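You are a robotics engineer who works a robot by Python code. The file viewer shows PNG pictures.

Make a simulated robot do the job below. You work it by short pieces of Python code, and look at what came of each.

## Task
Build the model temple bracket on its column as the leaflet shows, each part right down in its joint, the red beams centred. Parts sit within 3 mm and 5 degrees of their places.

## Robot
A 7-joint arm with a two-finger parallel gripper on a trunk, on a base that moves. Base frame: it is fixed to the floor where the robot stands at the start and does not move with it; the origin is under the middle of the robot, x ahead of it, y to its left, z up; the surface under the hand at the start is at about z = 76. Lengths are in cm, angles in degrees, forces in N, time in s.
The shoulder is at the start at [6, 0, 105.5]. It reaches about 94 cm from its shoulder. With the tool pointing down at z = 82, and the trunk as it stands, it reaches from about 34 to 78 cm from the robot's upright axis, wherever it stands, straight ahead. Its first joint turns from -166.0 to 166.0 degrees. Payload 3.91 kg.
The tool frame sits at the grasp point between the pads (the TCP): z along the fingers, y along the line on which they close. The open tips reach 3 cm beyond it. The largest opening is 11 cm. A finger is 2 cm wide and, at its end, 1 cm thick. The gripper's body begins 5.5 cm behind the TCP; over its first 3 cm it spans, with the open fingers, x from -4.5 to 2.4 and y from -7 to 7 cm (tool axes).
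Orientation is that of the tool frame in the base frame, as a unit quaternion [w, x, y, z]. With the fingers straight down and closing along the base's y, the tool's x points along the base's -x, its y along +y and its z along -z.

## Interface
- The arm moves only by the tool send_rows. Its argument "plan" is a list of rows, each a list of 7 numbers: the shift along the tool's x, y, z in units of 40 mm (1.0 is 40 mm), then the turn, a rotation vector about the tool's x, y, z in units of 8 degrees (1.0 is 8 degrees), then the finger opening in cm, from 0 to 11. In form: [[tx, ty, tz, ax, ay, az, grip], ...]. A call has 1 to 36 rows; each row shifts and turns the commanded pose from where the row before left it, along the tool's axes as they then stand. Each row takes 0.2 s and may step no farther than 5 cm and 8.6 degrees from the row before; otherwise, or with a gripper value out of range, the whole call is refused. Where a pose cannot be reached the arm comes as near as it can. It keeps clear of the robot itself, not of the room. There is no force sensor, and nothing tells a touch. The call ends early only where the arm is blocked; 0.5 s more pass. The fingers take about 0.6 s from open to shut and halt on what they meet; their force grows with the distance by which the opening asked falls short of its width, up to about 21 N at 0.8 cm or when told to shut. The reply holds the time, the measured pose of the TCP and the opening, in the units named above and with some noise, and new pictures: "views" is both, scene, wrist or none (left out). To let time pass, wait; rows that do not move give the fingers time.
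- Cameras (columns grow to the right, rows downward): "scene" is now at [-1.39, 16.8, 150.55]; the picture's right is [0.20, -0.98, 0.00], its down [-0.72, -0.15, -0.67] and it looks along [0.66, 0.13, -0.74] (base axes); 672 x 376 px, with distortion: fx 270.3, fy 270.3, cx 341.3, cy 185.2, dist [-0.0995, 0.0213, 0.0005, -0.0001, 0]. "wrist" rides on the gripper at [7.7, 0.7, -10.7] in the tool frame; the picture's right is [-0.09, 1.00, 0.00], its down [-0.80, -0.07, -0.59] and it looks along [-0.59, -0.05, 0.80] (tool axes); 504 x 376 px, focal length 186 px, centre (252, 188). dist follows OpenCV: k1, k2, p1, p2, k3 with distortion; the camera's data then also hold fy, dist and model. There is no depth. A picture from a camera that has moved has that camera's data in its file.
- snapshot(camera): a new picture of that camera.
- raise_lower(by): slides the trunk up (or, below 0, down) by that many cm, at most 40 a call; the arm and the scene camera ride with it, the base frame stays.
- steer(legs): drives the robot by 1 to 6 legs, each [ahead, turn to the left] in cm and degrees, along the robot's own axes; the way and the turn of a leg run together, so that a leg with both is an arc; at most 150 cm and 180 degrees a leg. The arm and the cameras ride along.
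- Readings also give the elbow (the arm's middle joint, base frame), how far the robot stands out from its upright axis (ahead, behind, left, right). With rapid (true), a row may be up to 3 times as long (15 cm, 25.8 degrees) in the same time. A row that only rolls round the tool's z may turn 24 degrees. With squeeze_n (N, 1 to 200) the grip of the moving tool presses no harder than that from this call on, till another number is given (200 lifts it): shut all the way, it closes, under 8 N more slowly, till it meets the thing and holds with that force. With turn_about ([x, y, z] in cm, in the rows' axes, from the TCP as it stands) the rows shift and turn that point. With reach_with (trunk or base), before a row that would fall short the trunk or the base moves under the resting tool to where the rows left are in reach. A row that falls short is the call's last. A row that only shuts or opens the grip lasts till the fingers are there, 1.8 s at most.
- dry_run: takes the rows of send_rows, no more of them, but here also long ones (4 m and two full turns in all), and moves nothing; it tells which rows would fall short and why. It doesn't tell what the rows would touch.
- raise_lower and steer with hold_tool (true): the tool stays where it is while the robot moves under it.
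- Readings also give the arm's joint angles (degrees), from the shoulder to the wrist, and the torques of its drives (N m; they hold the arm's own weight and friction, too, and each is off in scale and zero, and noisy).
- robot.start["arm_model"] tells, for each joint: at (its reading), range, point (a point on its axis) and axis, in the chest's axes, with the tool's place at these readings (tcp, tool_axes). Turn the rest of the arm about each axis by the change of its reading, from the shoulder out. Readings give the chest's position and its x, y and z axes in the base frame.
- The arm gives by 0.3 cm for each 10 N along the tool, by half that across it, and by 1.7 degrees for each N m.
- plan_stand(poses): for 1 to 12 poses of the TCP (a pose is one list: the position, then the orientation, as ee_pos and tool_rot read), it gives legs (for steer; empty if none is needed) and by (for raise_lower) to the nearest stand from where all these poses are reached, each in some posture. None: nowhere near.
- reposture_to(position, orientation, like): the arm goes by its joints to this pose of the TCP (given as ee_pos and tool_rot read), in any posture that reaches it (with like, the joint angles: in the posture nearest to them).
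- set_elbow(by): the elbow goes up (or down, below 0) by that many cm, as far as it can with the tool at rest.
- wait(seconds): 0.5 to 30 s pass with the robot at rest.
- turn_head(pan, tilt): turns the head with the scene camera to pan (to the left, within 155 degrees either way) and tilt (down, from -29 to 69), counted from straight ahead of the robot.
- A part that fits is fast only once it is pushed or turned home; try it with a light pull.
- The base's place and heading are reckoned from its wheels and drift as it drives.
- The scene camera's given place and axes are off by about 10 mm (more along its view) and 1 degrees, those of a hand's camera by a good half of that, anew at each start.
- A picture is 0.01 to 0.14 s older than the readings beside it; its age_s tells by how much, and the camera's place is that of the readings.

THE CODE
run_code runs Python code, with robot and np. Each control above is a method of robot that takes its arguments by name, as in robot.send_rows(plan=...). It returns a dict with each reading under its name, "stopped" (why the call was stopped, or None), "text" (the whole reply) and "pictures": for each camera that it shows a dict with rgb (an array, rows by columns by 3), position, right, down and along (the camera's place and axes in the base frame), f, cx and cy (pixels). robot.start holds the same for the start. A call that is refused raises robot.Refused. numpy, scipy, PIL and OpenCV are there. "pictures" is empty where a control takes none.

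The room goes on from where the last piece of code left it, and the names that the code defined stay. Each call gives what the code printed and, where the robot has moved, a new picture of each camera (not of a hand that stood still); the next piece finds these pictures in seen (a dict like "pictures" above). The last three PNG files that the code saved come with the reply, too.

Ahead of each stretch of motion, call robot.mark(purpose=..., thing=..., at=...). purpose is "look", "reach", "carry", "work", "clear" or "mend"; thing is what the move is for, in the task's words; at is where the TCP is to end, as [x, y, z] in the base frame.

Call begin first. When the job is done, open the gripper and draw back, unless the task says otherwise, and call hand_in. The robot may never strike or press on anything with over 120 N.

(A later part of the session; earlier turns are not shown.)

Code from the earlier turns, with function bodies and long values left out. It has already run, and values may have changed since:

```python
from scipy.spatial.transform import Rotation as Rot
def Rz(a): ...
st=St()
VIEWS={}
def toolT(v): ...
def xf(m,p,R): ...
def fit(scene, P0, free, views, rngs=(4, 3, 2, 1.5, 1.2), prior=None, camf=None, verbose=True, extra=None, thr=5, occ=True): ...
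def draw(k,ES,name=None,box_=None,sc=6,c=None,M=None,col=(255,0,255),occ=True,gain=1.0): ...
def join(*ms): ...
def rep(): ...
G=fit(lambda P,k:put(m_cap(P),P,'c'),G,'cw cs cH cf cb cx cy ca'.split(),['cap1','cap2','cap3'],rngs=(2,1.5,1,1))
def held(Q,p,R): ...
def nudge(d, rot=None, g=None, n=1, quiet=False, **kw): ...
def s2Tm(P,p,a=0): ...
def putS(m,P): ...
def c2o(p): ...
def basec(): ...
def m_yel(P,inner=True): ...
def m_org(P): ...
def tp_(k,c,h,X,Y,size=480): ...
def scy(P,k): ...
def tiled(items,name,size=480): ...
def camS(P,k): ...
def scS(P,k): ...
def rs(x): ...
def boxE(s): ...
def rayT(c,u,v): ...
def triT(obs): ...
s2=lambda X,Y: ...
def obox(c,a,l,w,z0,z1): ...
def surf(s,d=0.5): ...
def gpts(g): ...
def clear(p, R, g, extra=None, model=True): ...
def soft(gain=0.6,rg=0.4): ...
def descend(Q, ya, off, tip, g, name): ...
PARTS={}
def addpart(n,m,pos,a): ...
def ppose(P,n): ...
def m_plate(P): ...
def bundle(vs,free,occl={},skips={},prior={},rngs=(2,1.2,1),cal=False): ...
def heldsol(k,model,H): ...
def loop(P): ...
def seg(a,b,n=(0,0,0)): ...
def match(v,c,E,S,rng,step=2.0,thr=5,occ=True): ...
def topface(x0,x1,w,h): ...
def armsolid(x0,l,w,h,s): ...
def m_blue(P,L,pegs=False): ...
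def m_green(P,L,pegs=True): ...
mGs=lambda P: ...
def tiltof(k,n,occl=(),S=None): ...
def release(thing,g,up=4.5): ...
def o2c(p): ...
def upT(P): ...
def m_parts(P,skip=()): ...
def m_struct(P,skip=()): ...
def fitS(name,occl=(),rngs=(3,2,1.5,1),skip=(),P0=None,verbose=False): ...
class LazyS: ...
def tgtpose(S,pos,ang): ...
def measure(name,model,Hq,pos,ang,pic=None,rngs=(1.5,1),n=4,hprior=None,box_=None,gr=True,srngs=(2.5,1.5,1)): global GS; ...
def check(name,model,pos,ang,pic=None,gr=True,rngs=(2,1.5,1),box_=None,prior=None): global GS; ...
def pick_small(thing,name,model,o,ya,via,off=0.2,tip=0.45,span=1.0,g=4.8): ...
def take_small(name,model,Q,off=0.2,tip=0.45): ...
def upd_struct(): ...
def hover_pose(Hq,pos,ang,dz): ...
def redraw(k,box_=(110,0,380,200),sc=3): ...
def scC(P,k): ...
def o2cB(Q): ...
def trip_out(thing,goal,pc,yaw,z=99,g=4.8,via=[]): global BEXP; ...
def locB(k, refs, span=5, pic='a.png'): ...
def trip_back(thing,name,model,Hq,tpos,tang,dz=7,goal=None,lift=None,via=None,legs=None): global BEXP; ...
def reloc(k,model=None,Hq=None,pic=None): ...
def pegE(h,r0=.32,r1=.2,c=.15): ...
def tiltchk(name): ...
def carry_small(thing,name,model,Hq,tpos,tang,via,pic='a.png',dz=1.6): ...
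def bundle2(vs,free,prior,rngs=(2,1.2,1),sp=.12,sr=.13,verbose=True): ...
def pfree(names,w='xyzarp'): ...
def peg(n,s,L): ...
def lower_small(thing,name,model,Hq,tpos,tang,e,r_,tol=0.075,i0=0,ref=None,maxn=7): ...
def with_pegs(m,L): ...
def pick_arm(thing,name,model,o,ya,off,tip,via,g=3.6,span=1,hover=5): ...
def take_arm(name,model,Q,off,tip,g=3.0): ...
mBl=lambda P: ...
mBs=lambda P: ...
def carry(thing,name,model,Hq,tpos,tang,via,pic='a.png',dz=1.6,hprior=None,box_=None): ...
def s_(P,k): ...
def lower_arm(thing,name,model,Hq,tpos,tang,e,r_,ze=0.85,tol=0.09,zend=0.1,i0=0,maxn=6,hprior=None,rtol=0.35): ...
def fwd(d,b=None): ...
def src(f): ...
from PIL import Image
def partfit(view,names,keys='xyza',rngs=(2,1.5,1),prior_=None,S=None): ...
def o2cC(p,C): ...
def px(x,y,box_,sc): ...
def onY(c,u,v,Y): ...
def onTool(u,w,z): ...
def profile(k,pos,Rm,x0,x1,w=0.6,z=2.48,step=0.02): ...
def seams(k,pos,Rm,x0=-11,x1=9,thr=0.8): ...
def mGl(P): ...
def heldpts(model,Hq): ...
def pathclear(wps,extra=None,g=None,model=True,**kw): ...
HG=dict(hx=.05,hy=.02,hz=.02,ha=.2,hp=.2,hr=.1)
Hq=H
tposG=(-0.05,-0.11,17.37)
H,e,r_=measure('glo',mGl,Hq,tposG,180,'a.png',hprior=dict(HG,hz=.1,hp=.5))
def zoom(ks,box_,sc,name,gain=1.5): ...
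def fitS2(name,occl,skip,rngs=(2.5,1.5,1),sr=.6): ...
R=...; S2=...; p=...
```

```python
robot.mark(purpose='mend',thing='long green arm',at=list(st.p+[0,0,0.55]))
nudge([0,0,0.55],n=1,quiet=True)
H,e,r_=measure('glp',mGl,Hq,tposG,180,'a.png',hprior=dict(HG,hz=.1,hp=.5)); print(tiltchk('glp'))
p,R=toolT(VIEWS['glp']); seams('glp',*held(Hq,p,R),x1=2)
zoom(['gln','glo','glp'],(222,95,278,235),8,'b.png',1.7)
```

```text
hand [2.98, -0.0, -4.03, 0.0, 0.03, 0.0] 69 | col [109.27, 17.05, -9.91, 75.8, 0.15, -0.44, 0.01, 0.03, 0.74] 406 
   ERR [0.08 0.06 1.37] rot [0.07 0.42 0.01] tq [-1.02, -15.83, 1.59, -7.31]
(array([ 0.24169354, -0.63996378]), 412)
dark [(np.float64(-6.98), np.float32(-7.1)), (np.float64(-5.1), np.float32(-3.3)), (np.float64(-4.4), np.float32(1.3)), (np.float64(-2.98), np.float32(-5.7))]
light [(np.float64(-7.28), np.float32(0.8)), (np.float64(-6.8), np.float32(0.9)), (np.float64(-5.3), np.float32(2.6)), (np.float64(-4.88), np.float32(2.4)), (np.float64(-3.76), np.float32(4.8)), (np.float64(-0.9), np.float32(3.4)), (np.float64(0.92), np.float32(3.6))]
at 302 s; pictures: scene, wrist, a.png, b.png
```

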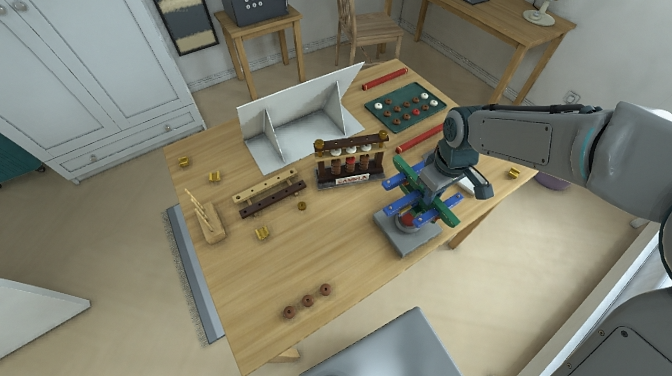

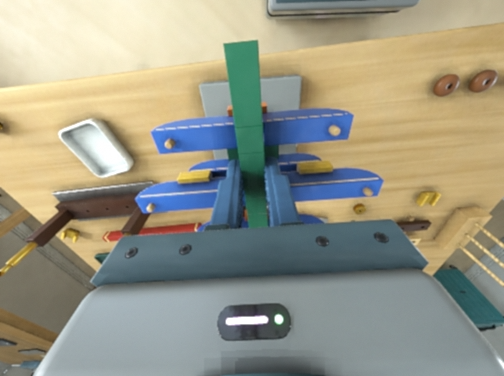

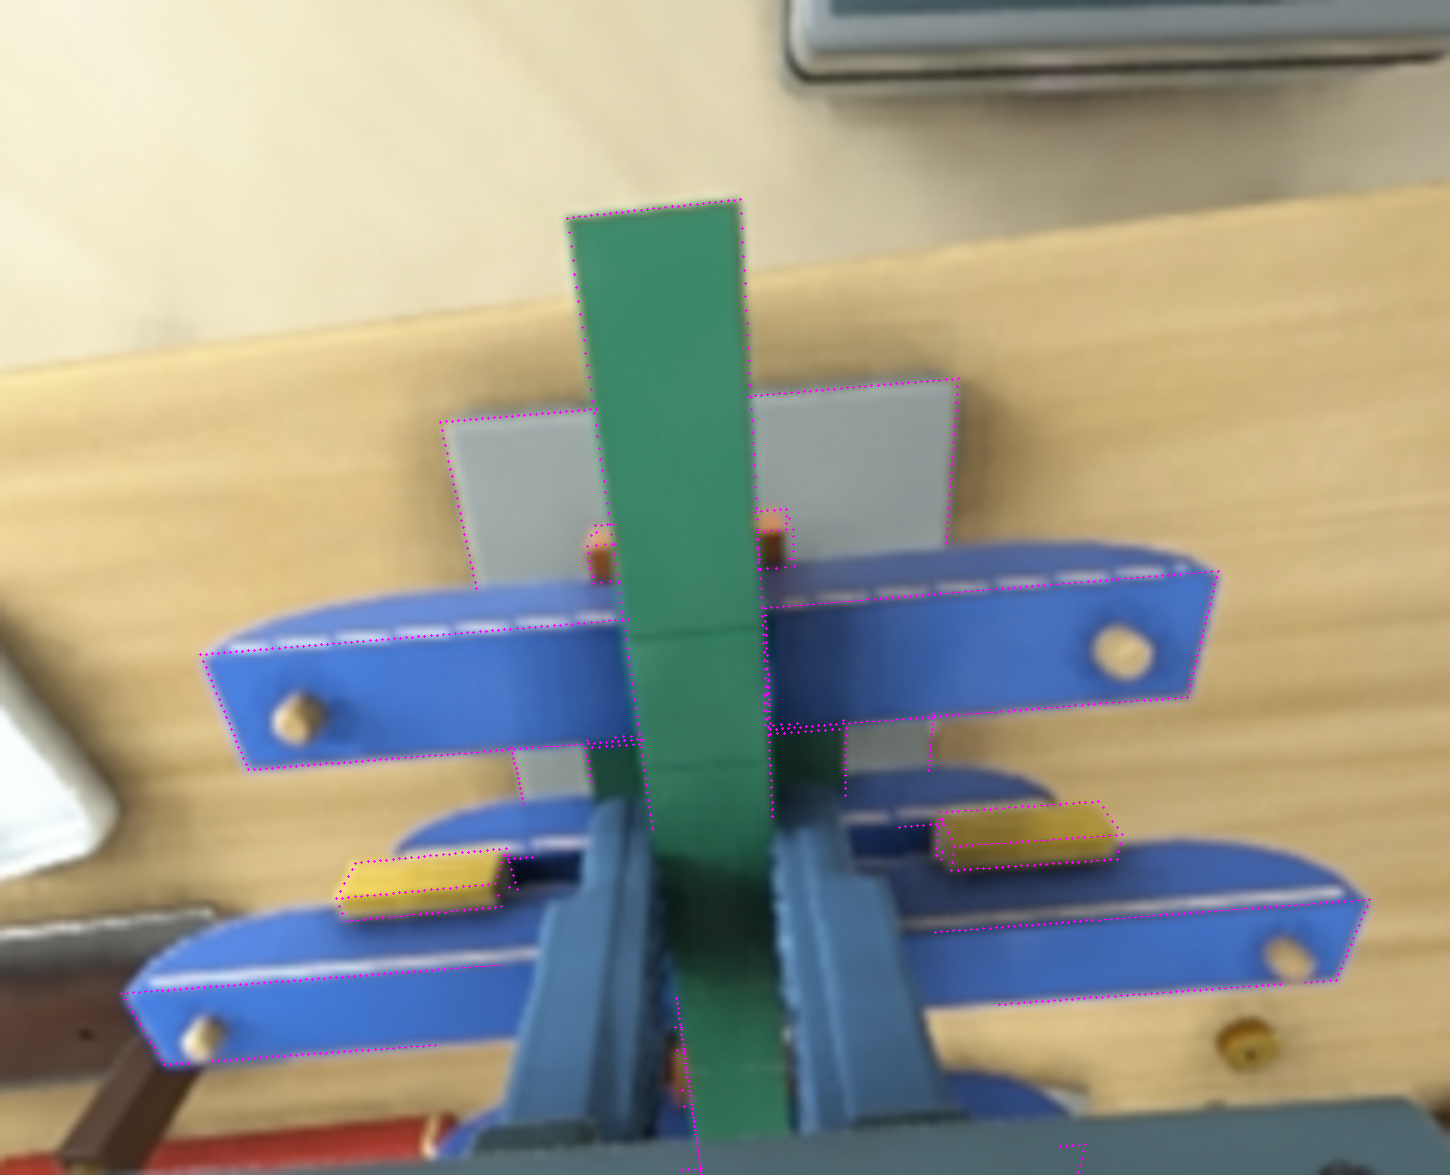

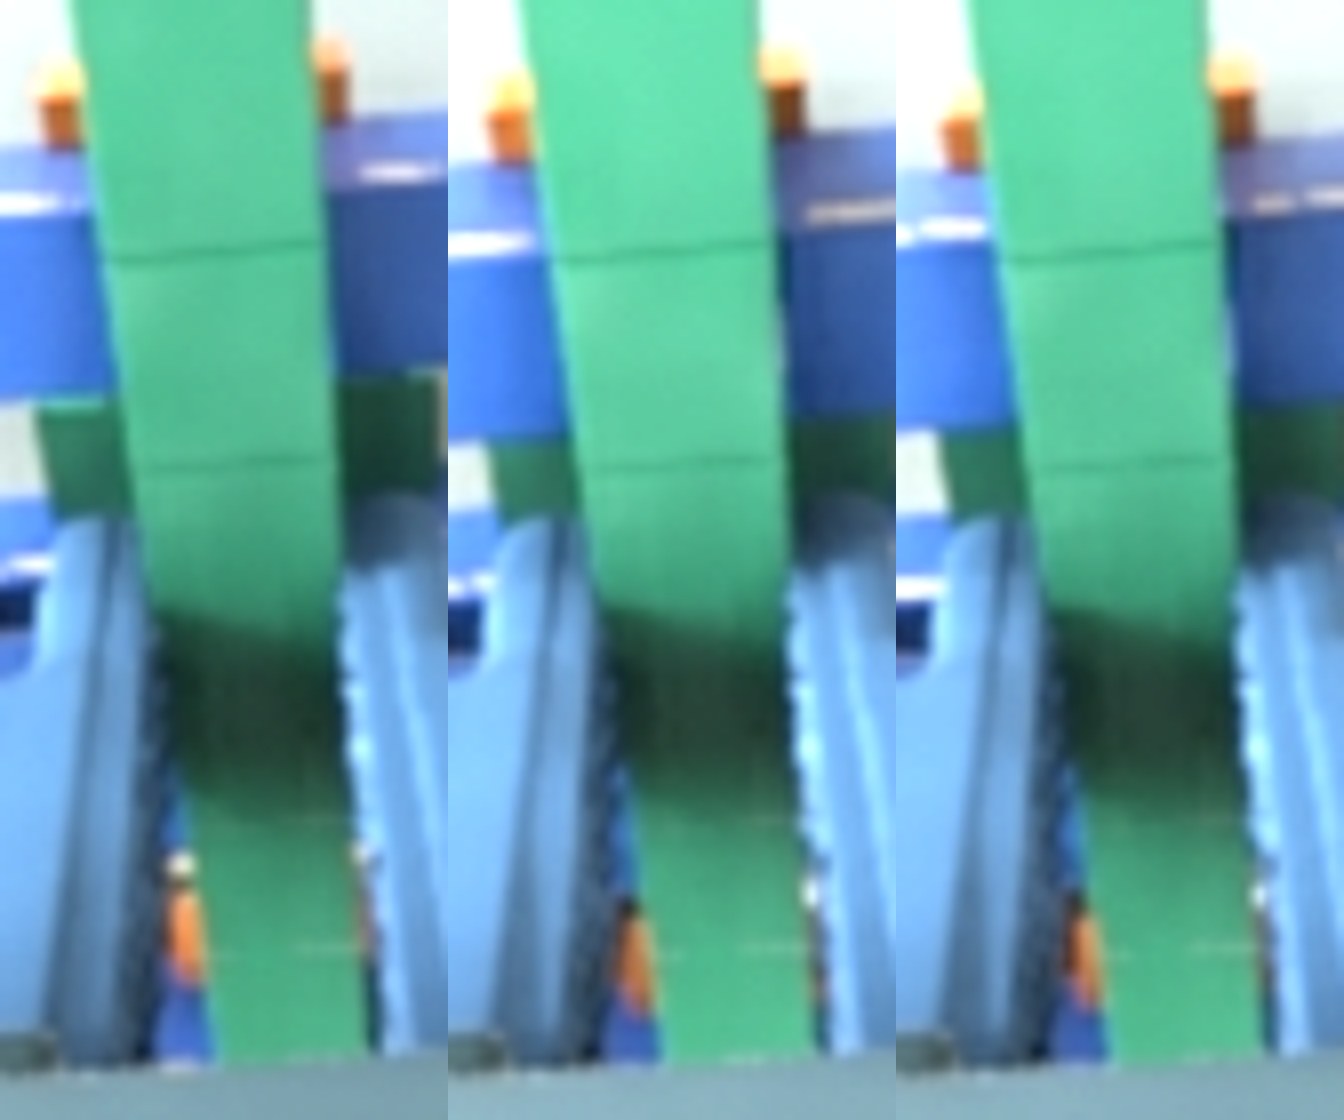

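```python
tposG=(-0.055,-0.10,17.37)
nudge([-0.085,-0.05,0.02],rot=[0,-0.2,0],n=1,quiet=True)
H,e,r_=measure('glq',mGl,Hq,tposG,180,'a.png',hprior=HG,n=6); print(tiltchk('glq'))
zoom(['gln','glp','glq'],(222,95,278,235),8,'b.png',1.7)
```

```text
hand [2.98, 0.0, -4.07, 0.03, 0.05, -0.0] 69 | col [109.31, 17.08, -10.01, 75.82, 0.08, -0.42, 0.02, 0.05, 0.57] 425 
   ERR [-0.03  0.08  1.45] rot [0.39 0.07 0.13] tq [-1.13, -14.75, 0.6, -7.71]
(array([ 0.30567342, -0.61541793]), 427)
at 302 s; pictures: scene, wrist, a.png, b.png
```

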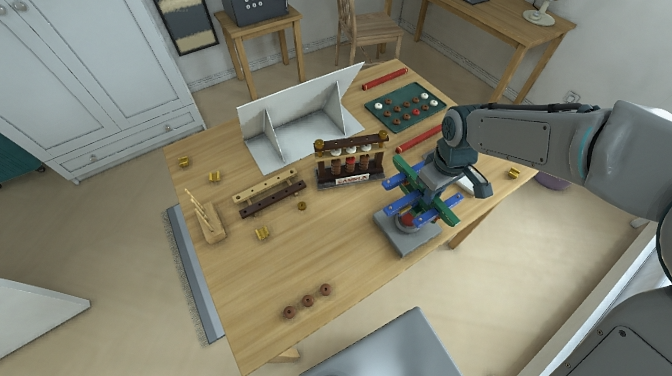

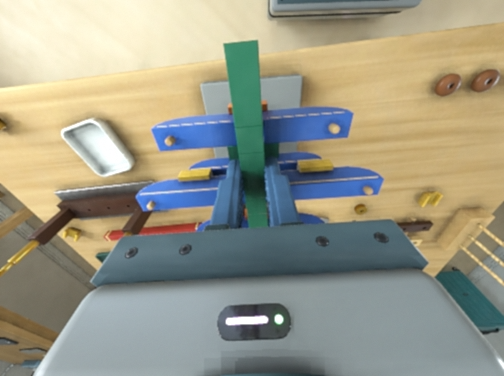

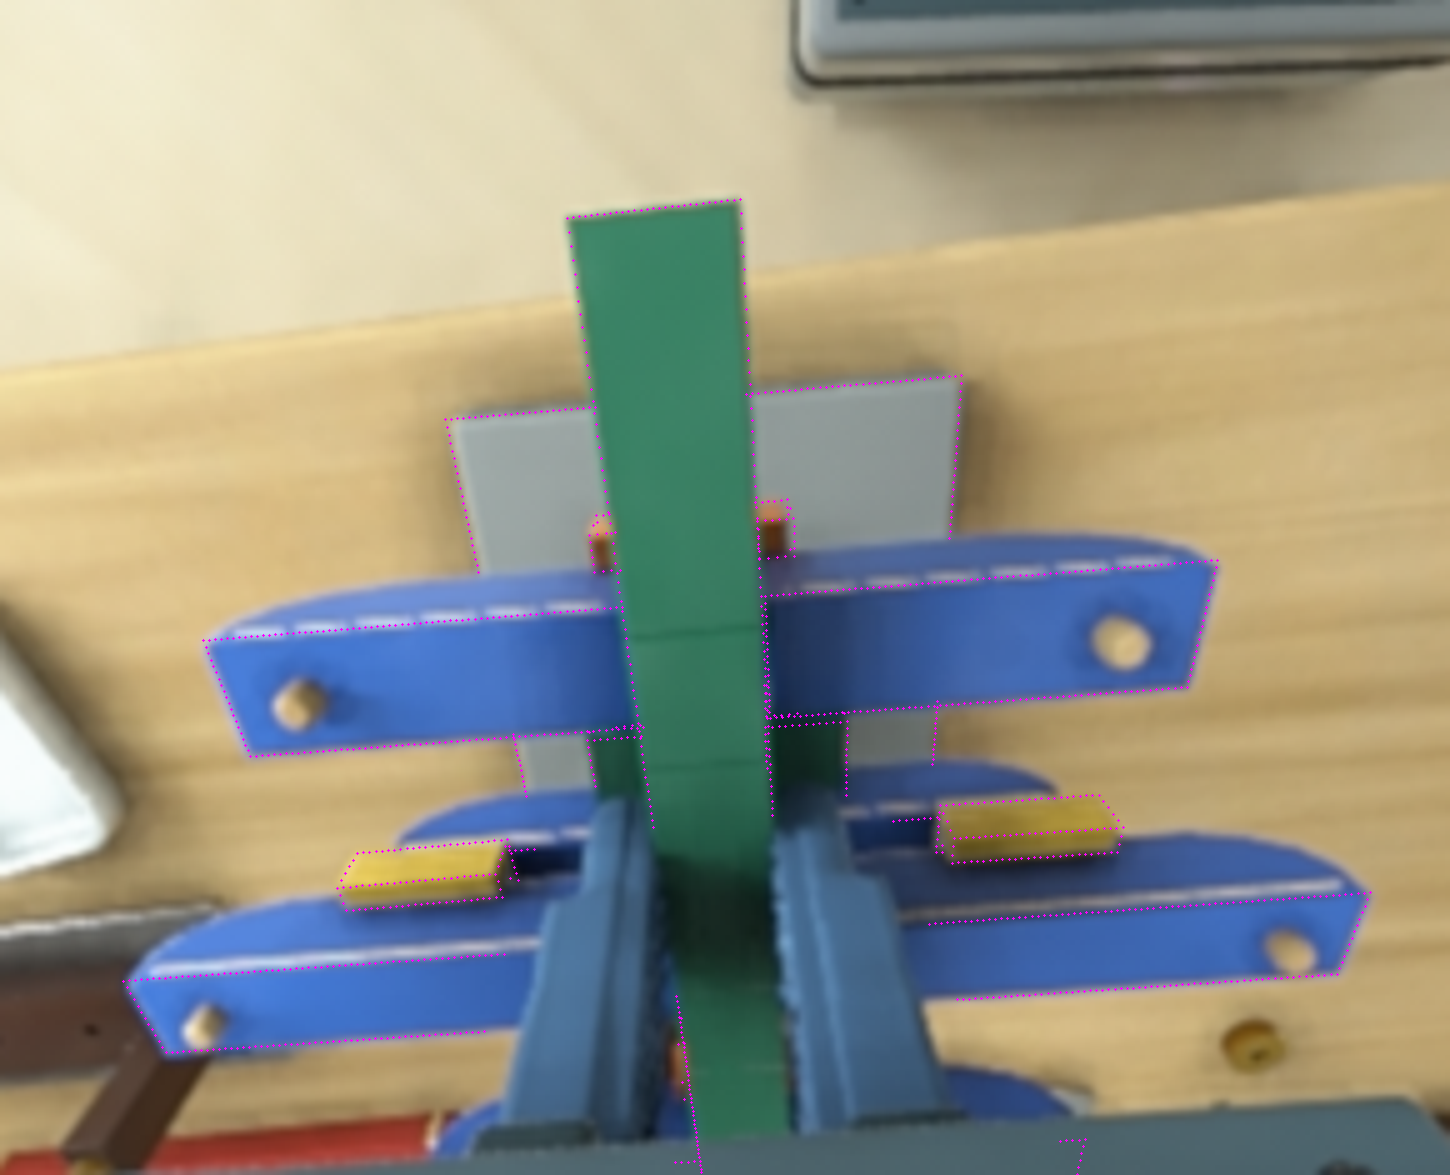

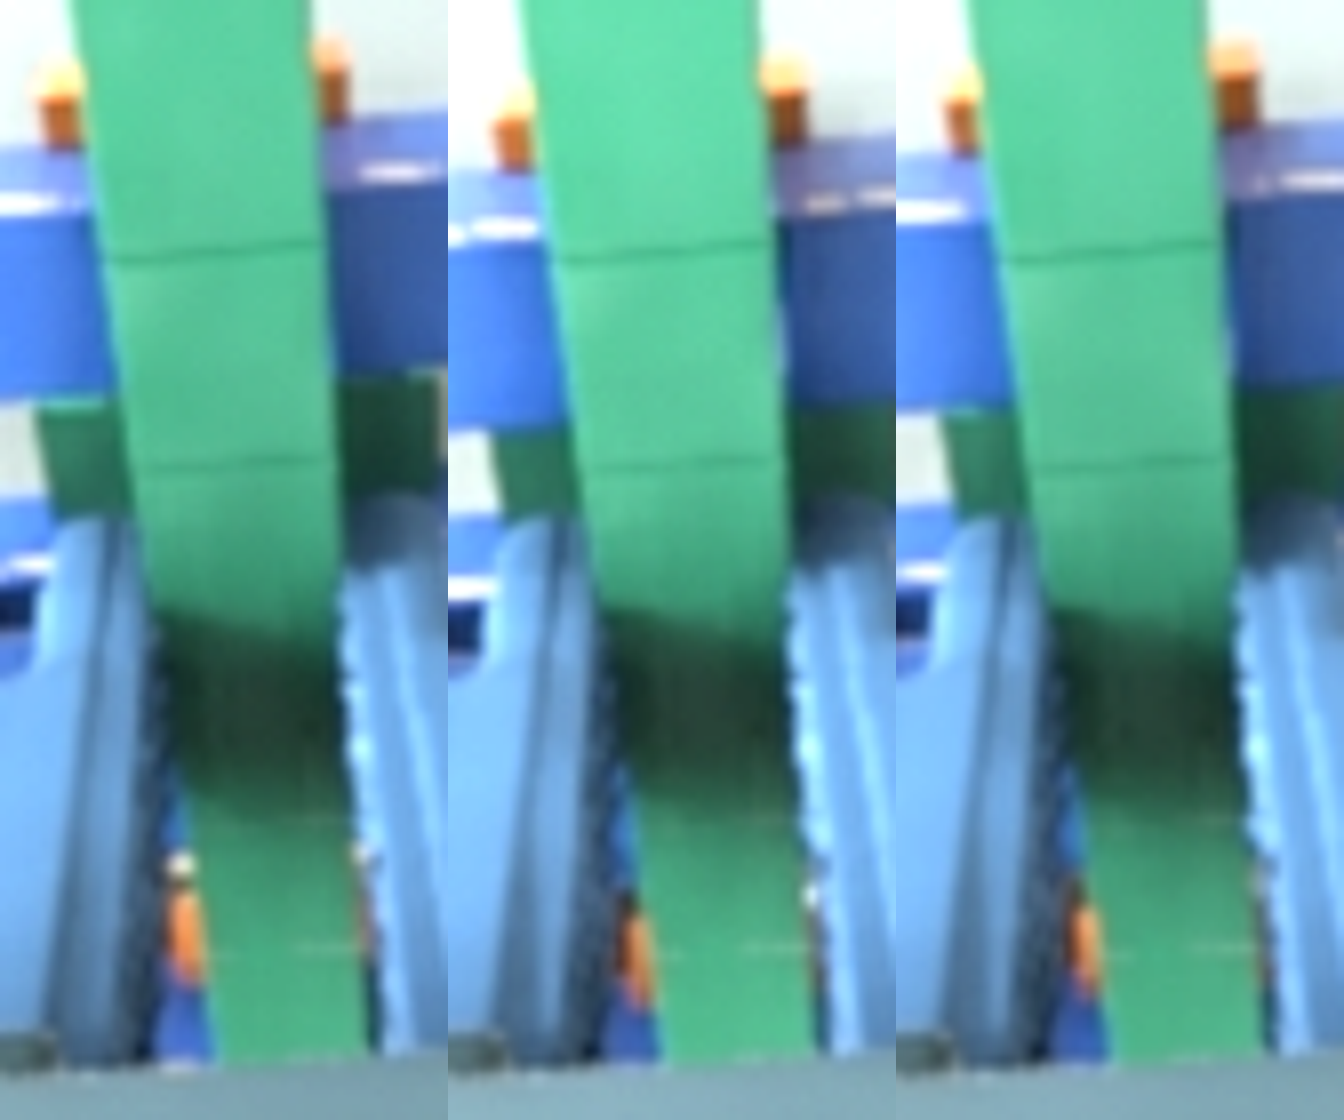

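```python
nudge([0.0,-0.075,-0.1],rot=[-0.1,0,-0.08],n=1,quiet=True)
H,e,r_=measure('glr',mGl,Hq,tposG,180,'a.png',hprior=HG,n=6); print(tiltchk('glr'))
zoom(['gln','glq','glr'],(222,95,278,235),8,'b.png',1.7)
```

```text
hand [2.98, -0.01, -4.07, -0.01, 0.04, 0.0] 69 | col [109.38, 17.1, -9.88, 75.79, 0.09, -0.37, 0.02, 0.05, 0.53] 422 
   ERR [-0.03  0.    1.33] rot [0.43 0.15 0.03] tq [-1.19, -15.48, 1.32, -6.98]
(array([ 0.40231621, -0.57716329]), 429)
at 303 s; pictures: scene, wrist, a.png, b.png
```

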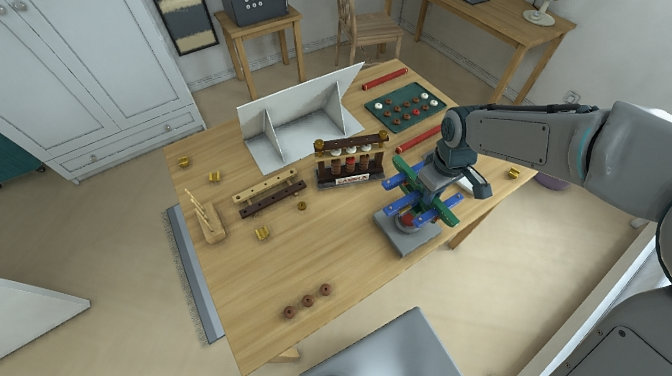

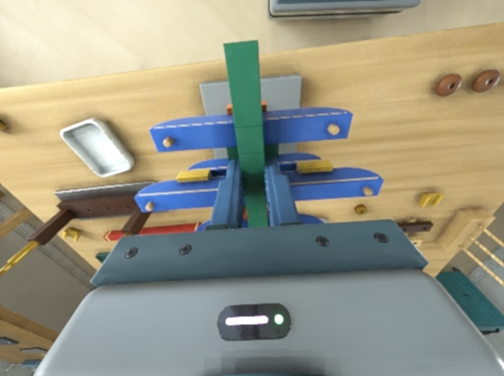

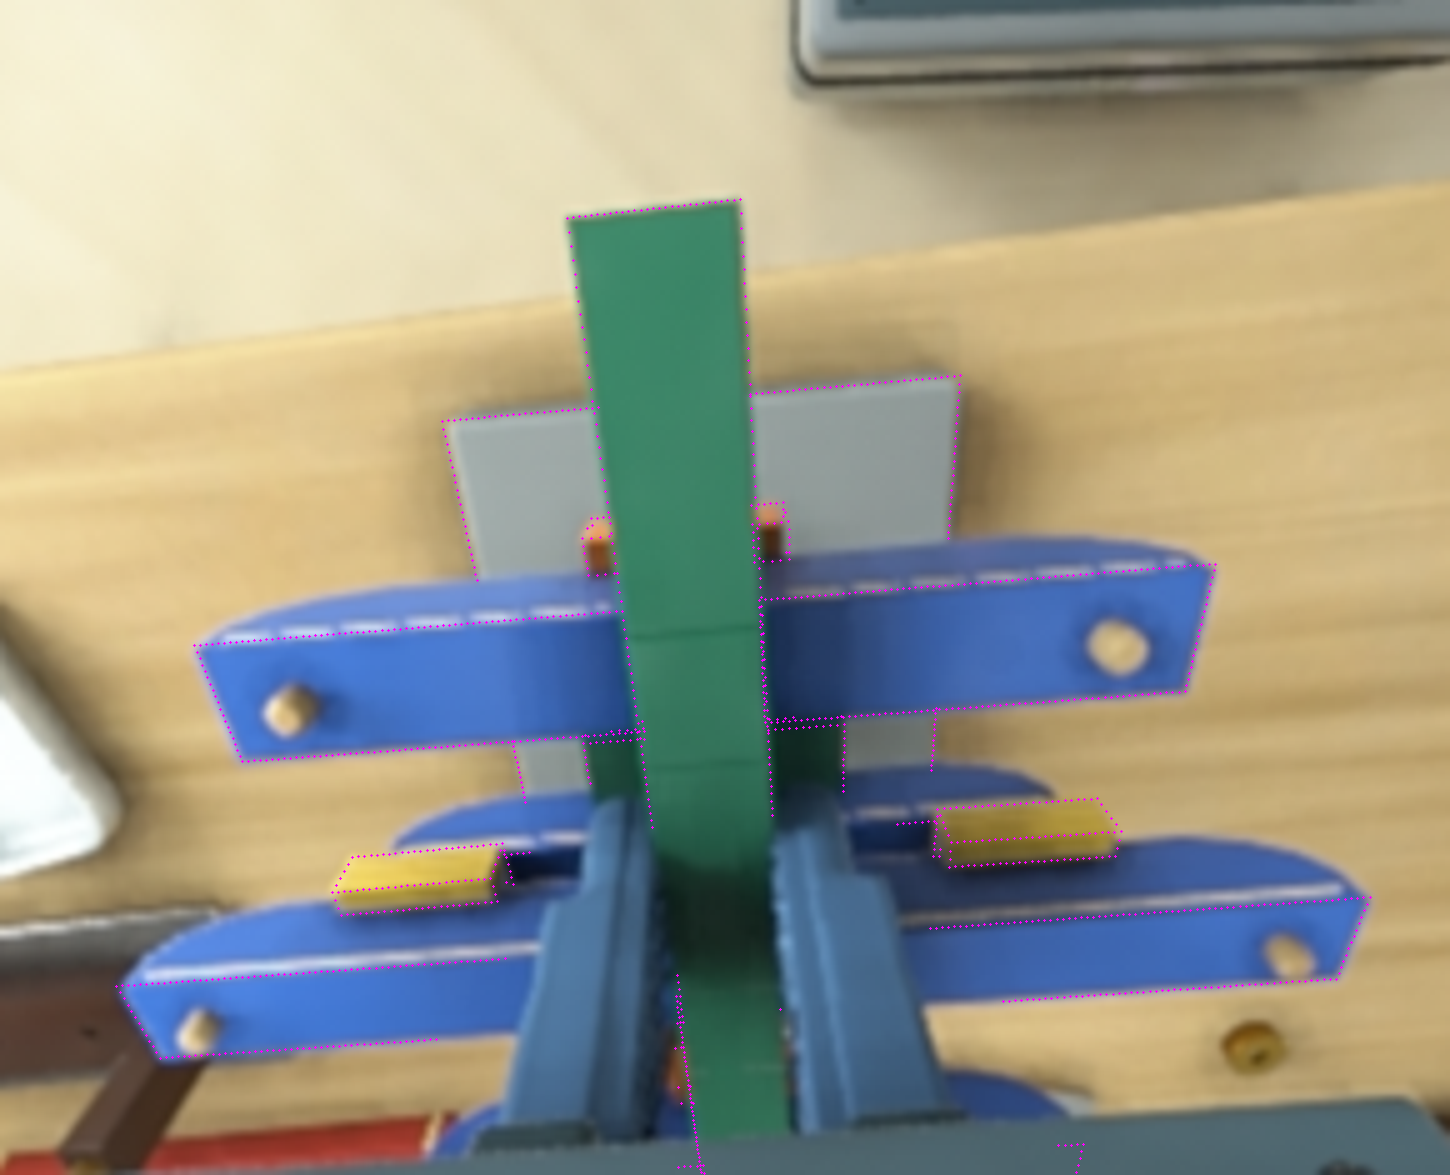

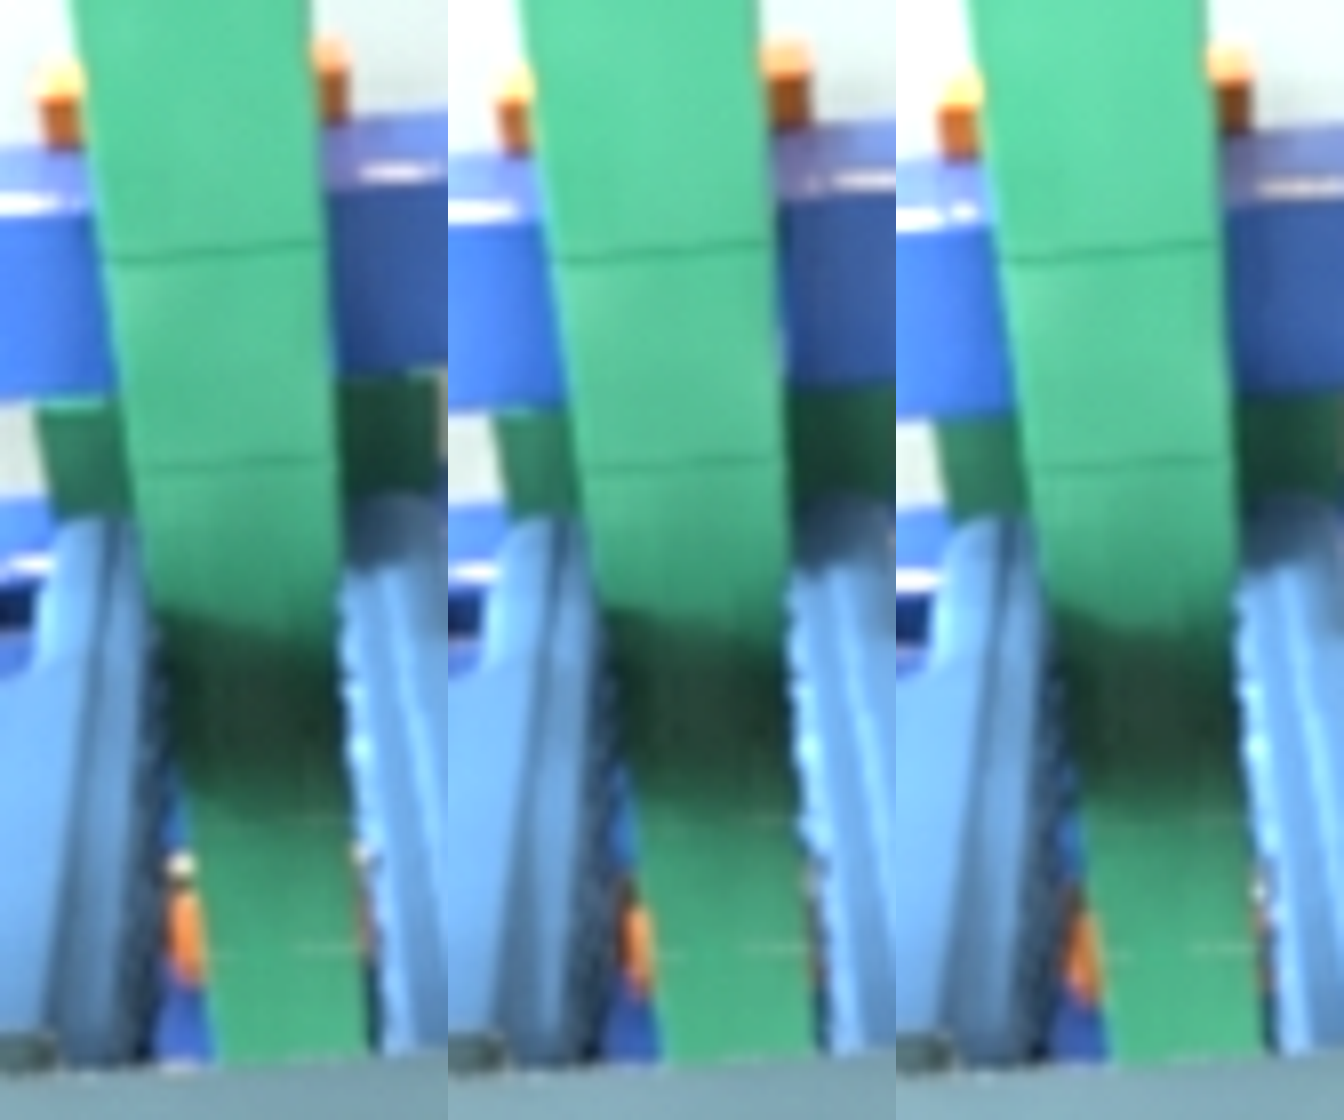

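```python
robot.mark(purpose='work',thing='long green arm',at=list(st.p-[0,0,1.3]))
nudge([0.0,0.0,-0.32],n=2,quiet=True)
H,e,r_=measure('gls',mGl,Hq,tposG,180,'a.png',hprior=HG,n=6); print(tiltchk('gls')); rep()
```

```text
hand [2.98, -0.0, -4.07, -0.01, 0.03, 0.0] 69 | col [109.36, 17.11, -9.73, 75.89, -0.05, -0.09, -0.01, 0.01, 0.84] 423 
   ERR [-0.05 -0.03  0.91] rot [ 0.33 -0.31 -0.3 ] tq [-1.31, -16.1, 0.89, -7.26]
(array([-0.15591608, -0.10174376]), 426)
t 303.7 T [112.14  16.51  98.25] yaw 170.81 tilt [0.37 0.29] err [ 0.19 -0.09  0.14] grip 1.76 J [-33.7, 25.8, 30.2, 108.1, -17.0, 50.7, -21.0] tq [-1.31, -16.1, 0.89, -7.26, -0.28, 0.09, 0.0]
at 304 s; pictures: scene, wrist, a.png
```

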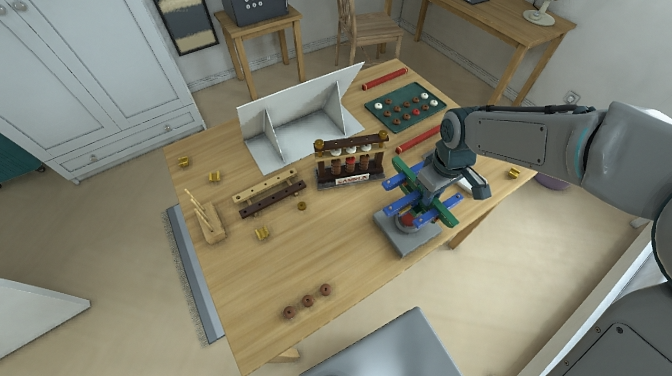

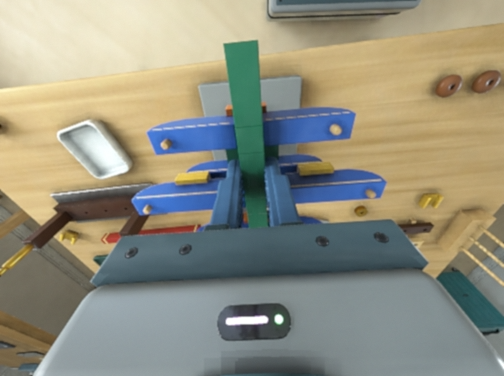

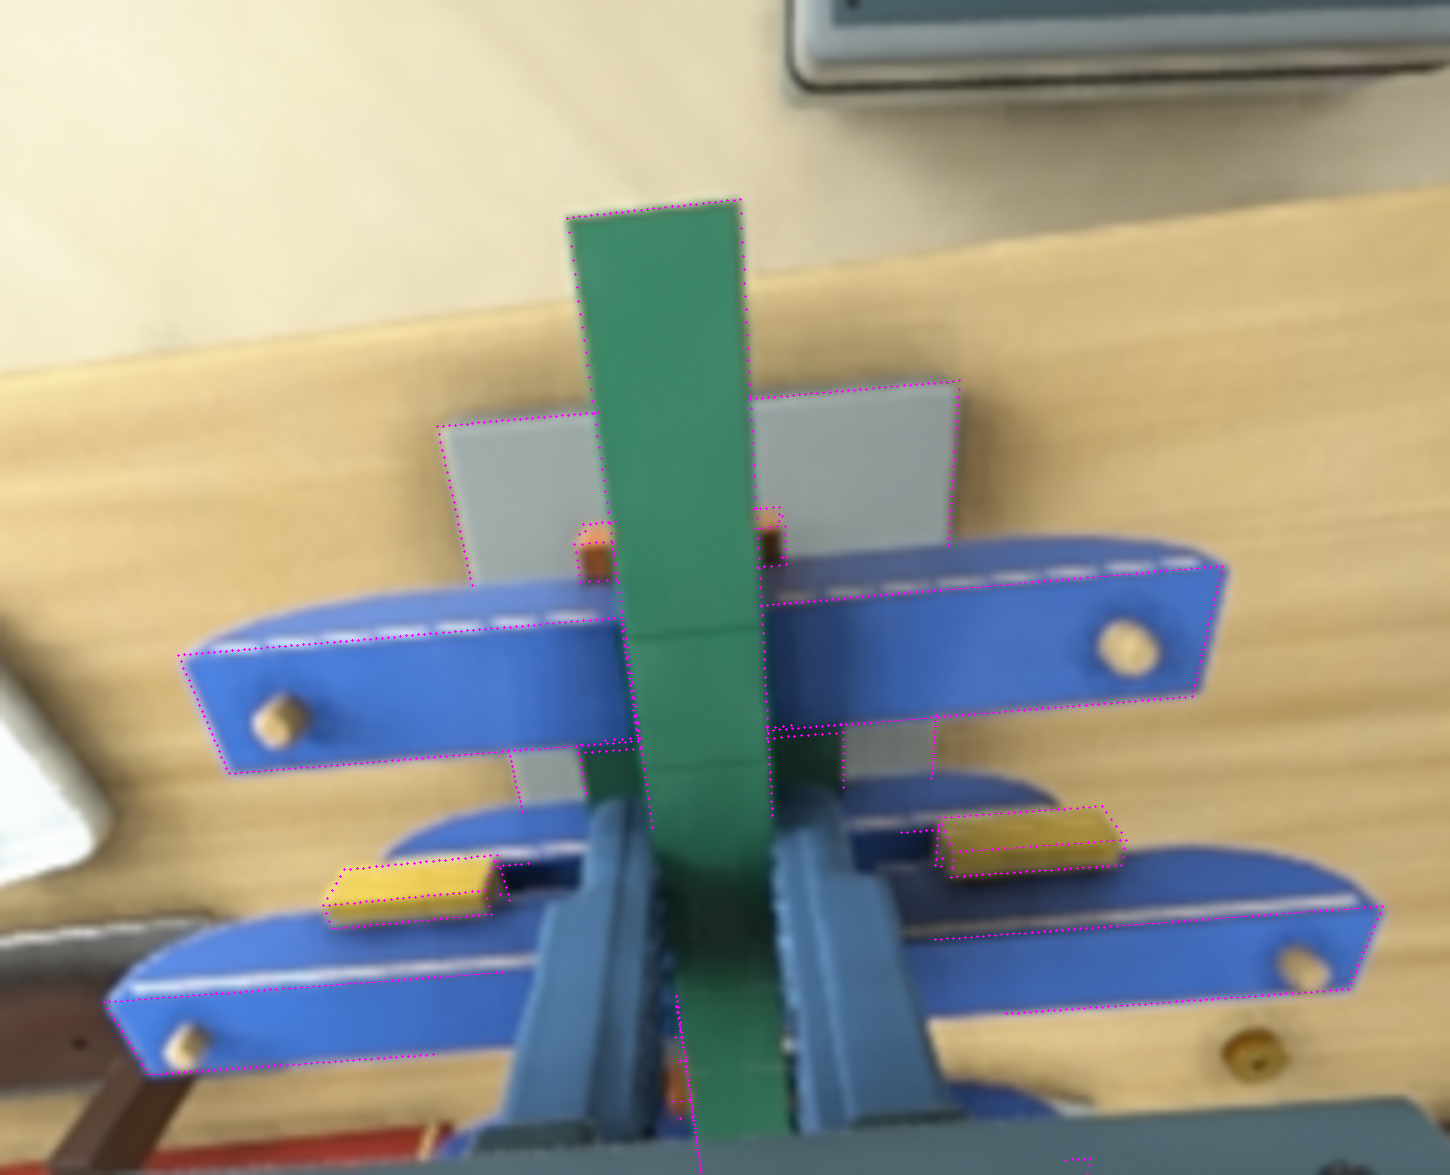

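```python
nudge([0.02,0.125,0.0],rot=[0,0.1,0.1],n=1,quiet=True)
H,e,r_=measure('glt',mGl,Hq,tposG,180,hprior=HG,n=4); print(tiltchk('glt'))
_=partfit('glt',['b4','o2'],'xya',S=GS)
```

```text
hand [2.98, -0.01, -4.07, -0.02, 0.04, 0.01] 69 | col [109.49, 17.19, -9.85, 75.82, 0.15, -0.05, 0.01, 0.01, 0.81] 420 
   ERR [-0.04  0.07  0.93] rot [ 0.16 -0.33 -0.2 ] tq [-0.76, -16.12, 1.18, -7.15]
(array([ 0.04655462, -0.21102314]), 422)
b4 {'x': (5.95, 0.01), 'y': (-0.09, 0.01), 'a': (89.78, 0.07)} 116
o2 {'x': (5.88, 0.01), 'y': (-0.02, 0.03), 'a': (-0.15, 0.59)} 25
at 304 s; pictures: scene, wrist
```

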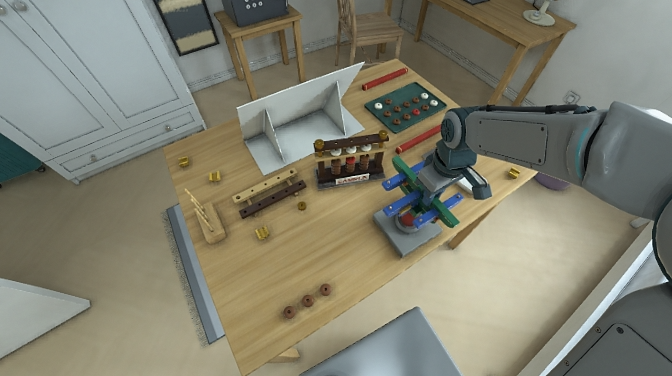

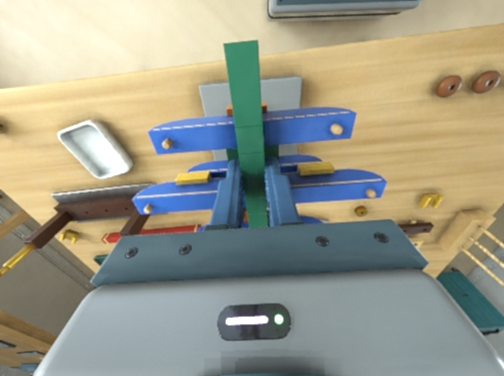

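```python
tposG=(-0.06,-0.03,17.37)
nudge([0.01,0.0,-0.4],n=2,quiet=True)
H,e,r_=measure('glu',mGl,Hq,tposG,180,hprior=HG,n=4); t,_=tiltchk('glu'); print(t)
if e[2]<0.66 and st.r['joint torques'][1]<-14 and np.abs(t).max()<1:
    nudge([-e[0]*.4,-e[1]*.4,-(e[2]-0.04)],n=2,quiet=True)
    H,e,r_=measure('glv',mGl,Hq,tposG,180,'a.png',hprior=HG,n=4); print(tiltchk('glv'))
```

```text
hand [2.98, -0.0, -4.07, -0.01, 0.04, 0.0] 68 | col [109.42, 17.12, -9.79, 75.84, -0.13, -0.01, -0.01, 0.01, 0.82] 426 
   ERR [-0.08 -0.05  0.59] rot [ 0.5  -0.36 -0.29] tq [-0.94, -15.53, 1.53, -6.76]
[-0.35694247 -0.01593939]
 hand [2.98, -0.01, -4.06, -0.04, 0.04, 0.01] 69 | col [109.42, 17.01, -9.91, 75.86, 0.04, -0.18, 0.01, 0.02, 0.73] 451 
   ERR [-0.05 -0.02 -0.  ] rot [ 0.28 -0.34 -0.13] tq [-0.16, -16.42, 1.94, -6.5]
(array([ 0.0115353 , -0.42578951]), 460)
at 306 s; pictures: scene, wrist, a.png
```

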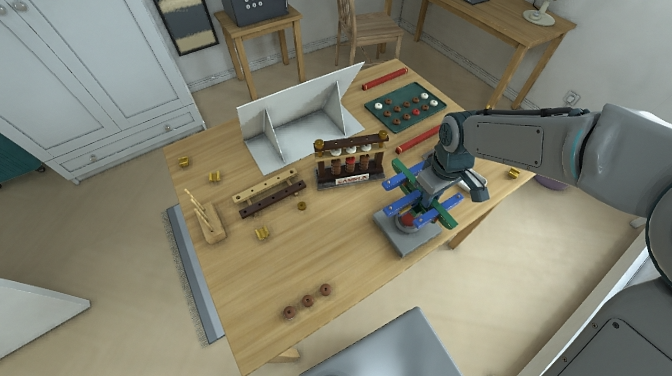

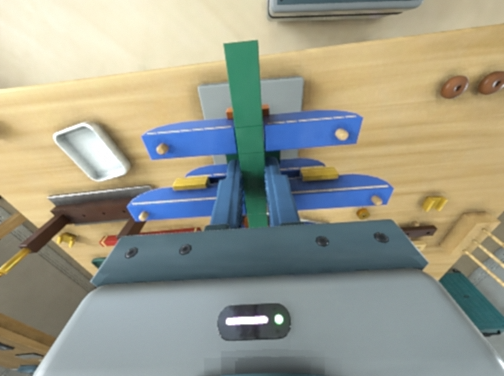

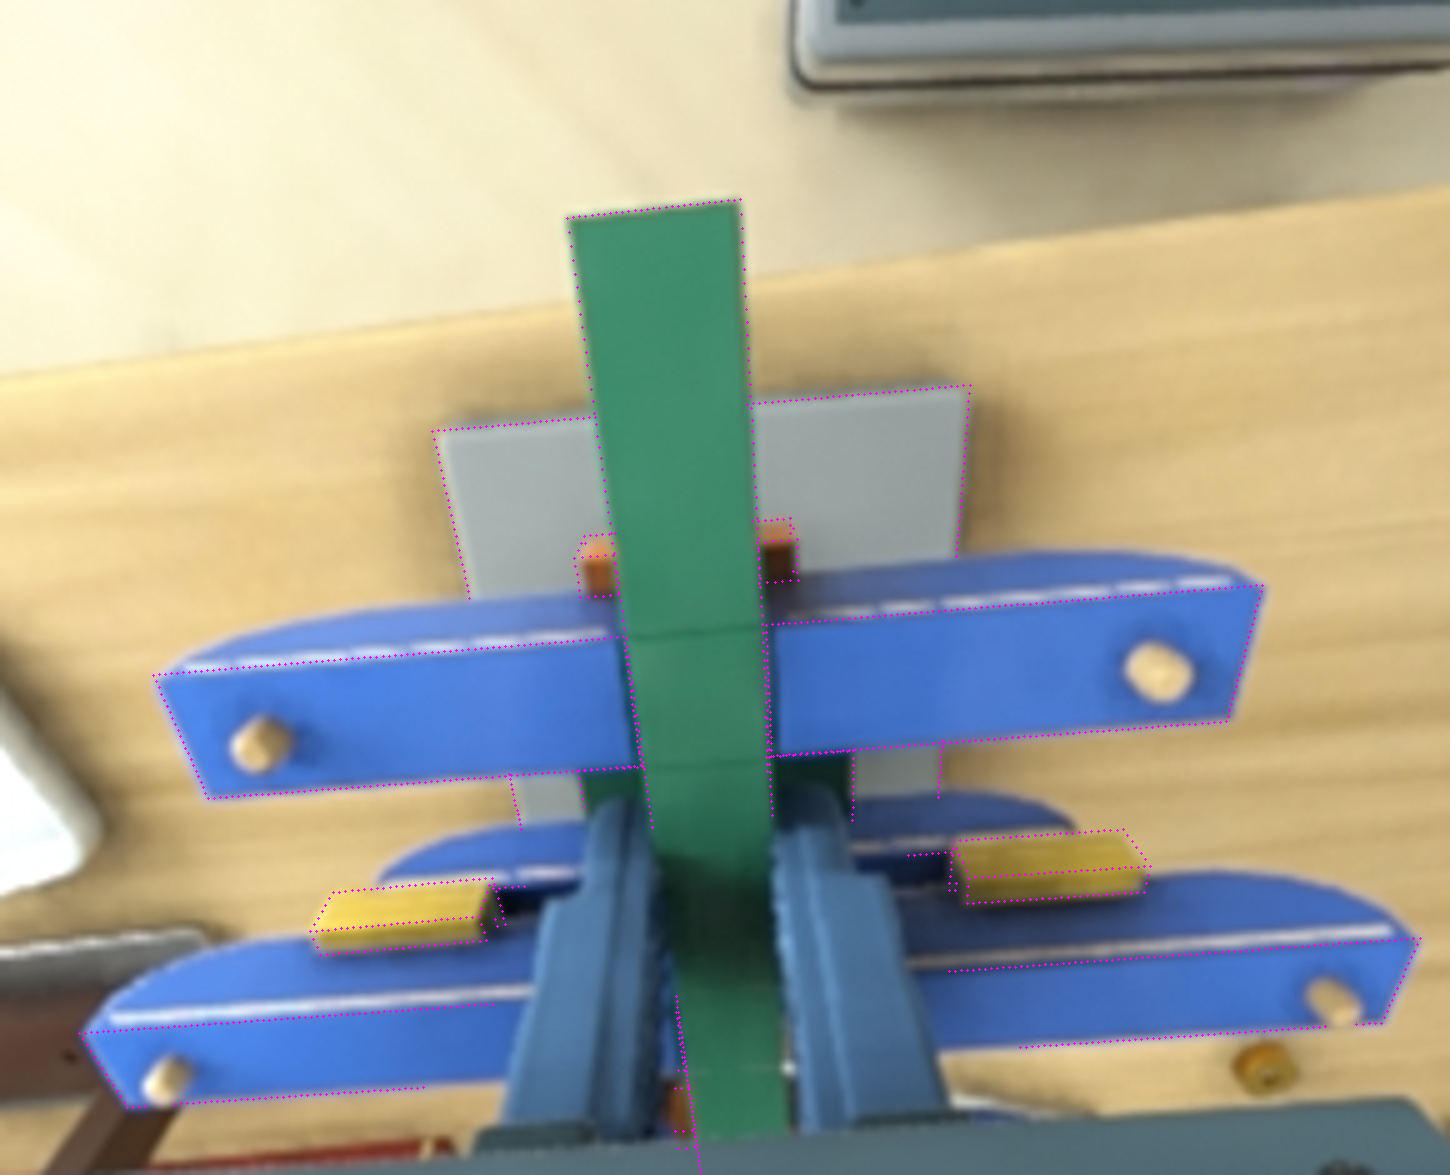

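```python
release('long green arm',3.0,up=5)
Q=check('glk',mGl,tposG,180,pic='a.png'); print(tiltchk('glk'))
addpart('g2',mGl,(tposG[0]+Q['ex'],tposG[1]+Q['ey'],tposG[2]+Q['ez']),180+Q['ea']); VIEWS['glk']['parts']=list(PARTS)
seams('glk',*tgtpose(GS,(G['g2_x'],G['g2_y'],17.37),G['g2_a']))
```

```text
col [109.47, 17.13, -9.75, 75.82, 0.17, -0.06, 0.0, 0.02, 0.67] SITS {'ex': (-0.08, 0.03), 'ey': (-0.02, 0.04), 'ez': (0.33, 0.15), 'ea': (-0.04, 0.1), 'er': (0.06, 0.96), 'ep': (0.34, 0.86)} 123
(array([ 0.17157059, -0.01335494]), 473)
dark [(np.float64(-7.04), np.float32(-6.5)), (np.float64(-5.18), np.float32(-5.5)), (np.float64(-1.08), np.float32(-2.7)), (np.float64(0.82), np.float32(-1.3)), (np.float64(8.74), np.float32(-3.8))]
light [(np.float64(-7.26), np.float32(1.0)), (np.float64(-6.82), np.float32(1.8)), (np.float64(-5.78), np.float32(1.3)), (np.float64(-4.36), np.float32(1.1)), (np.float64(4.94), np.float32(1.4)), (np.float64(6.78), np.float32(1.8)), (np.float64(8.34), np.float32(4.4))]
at 308 s; pictures: scene, wrist, a.png
```

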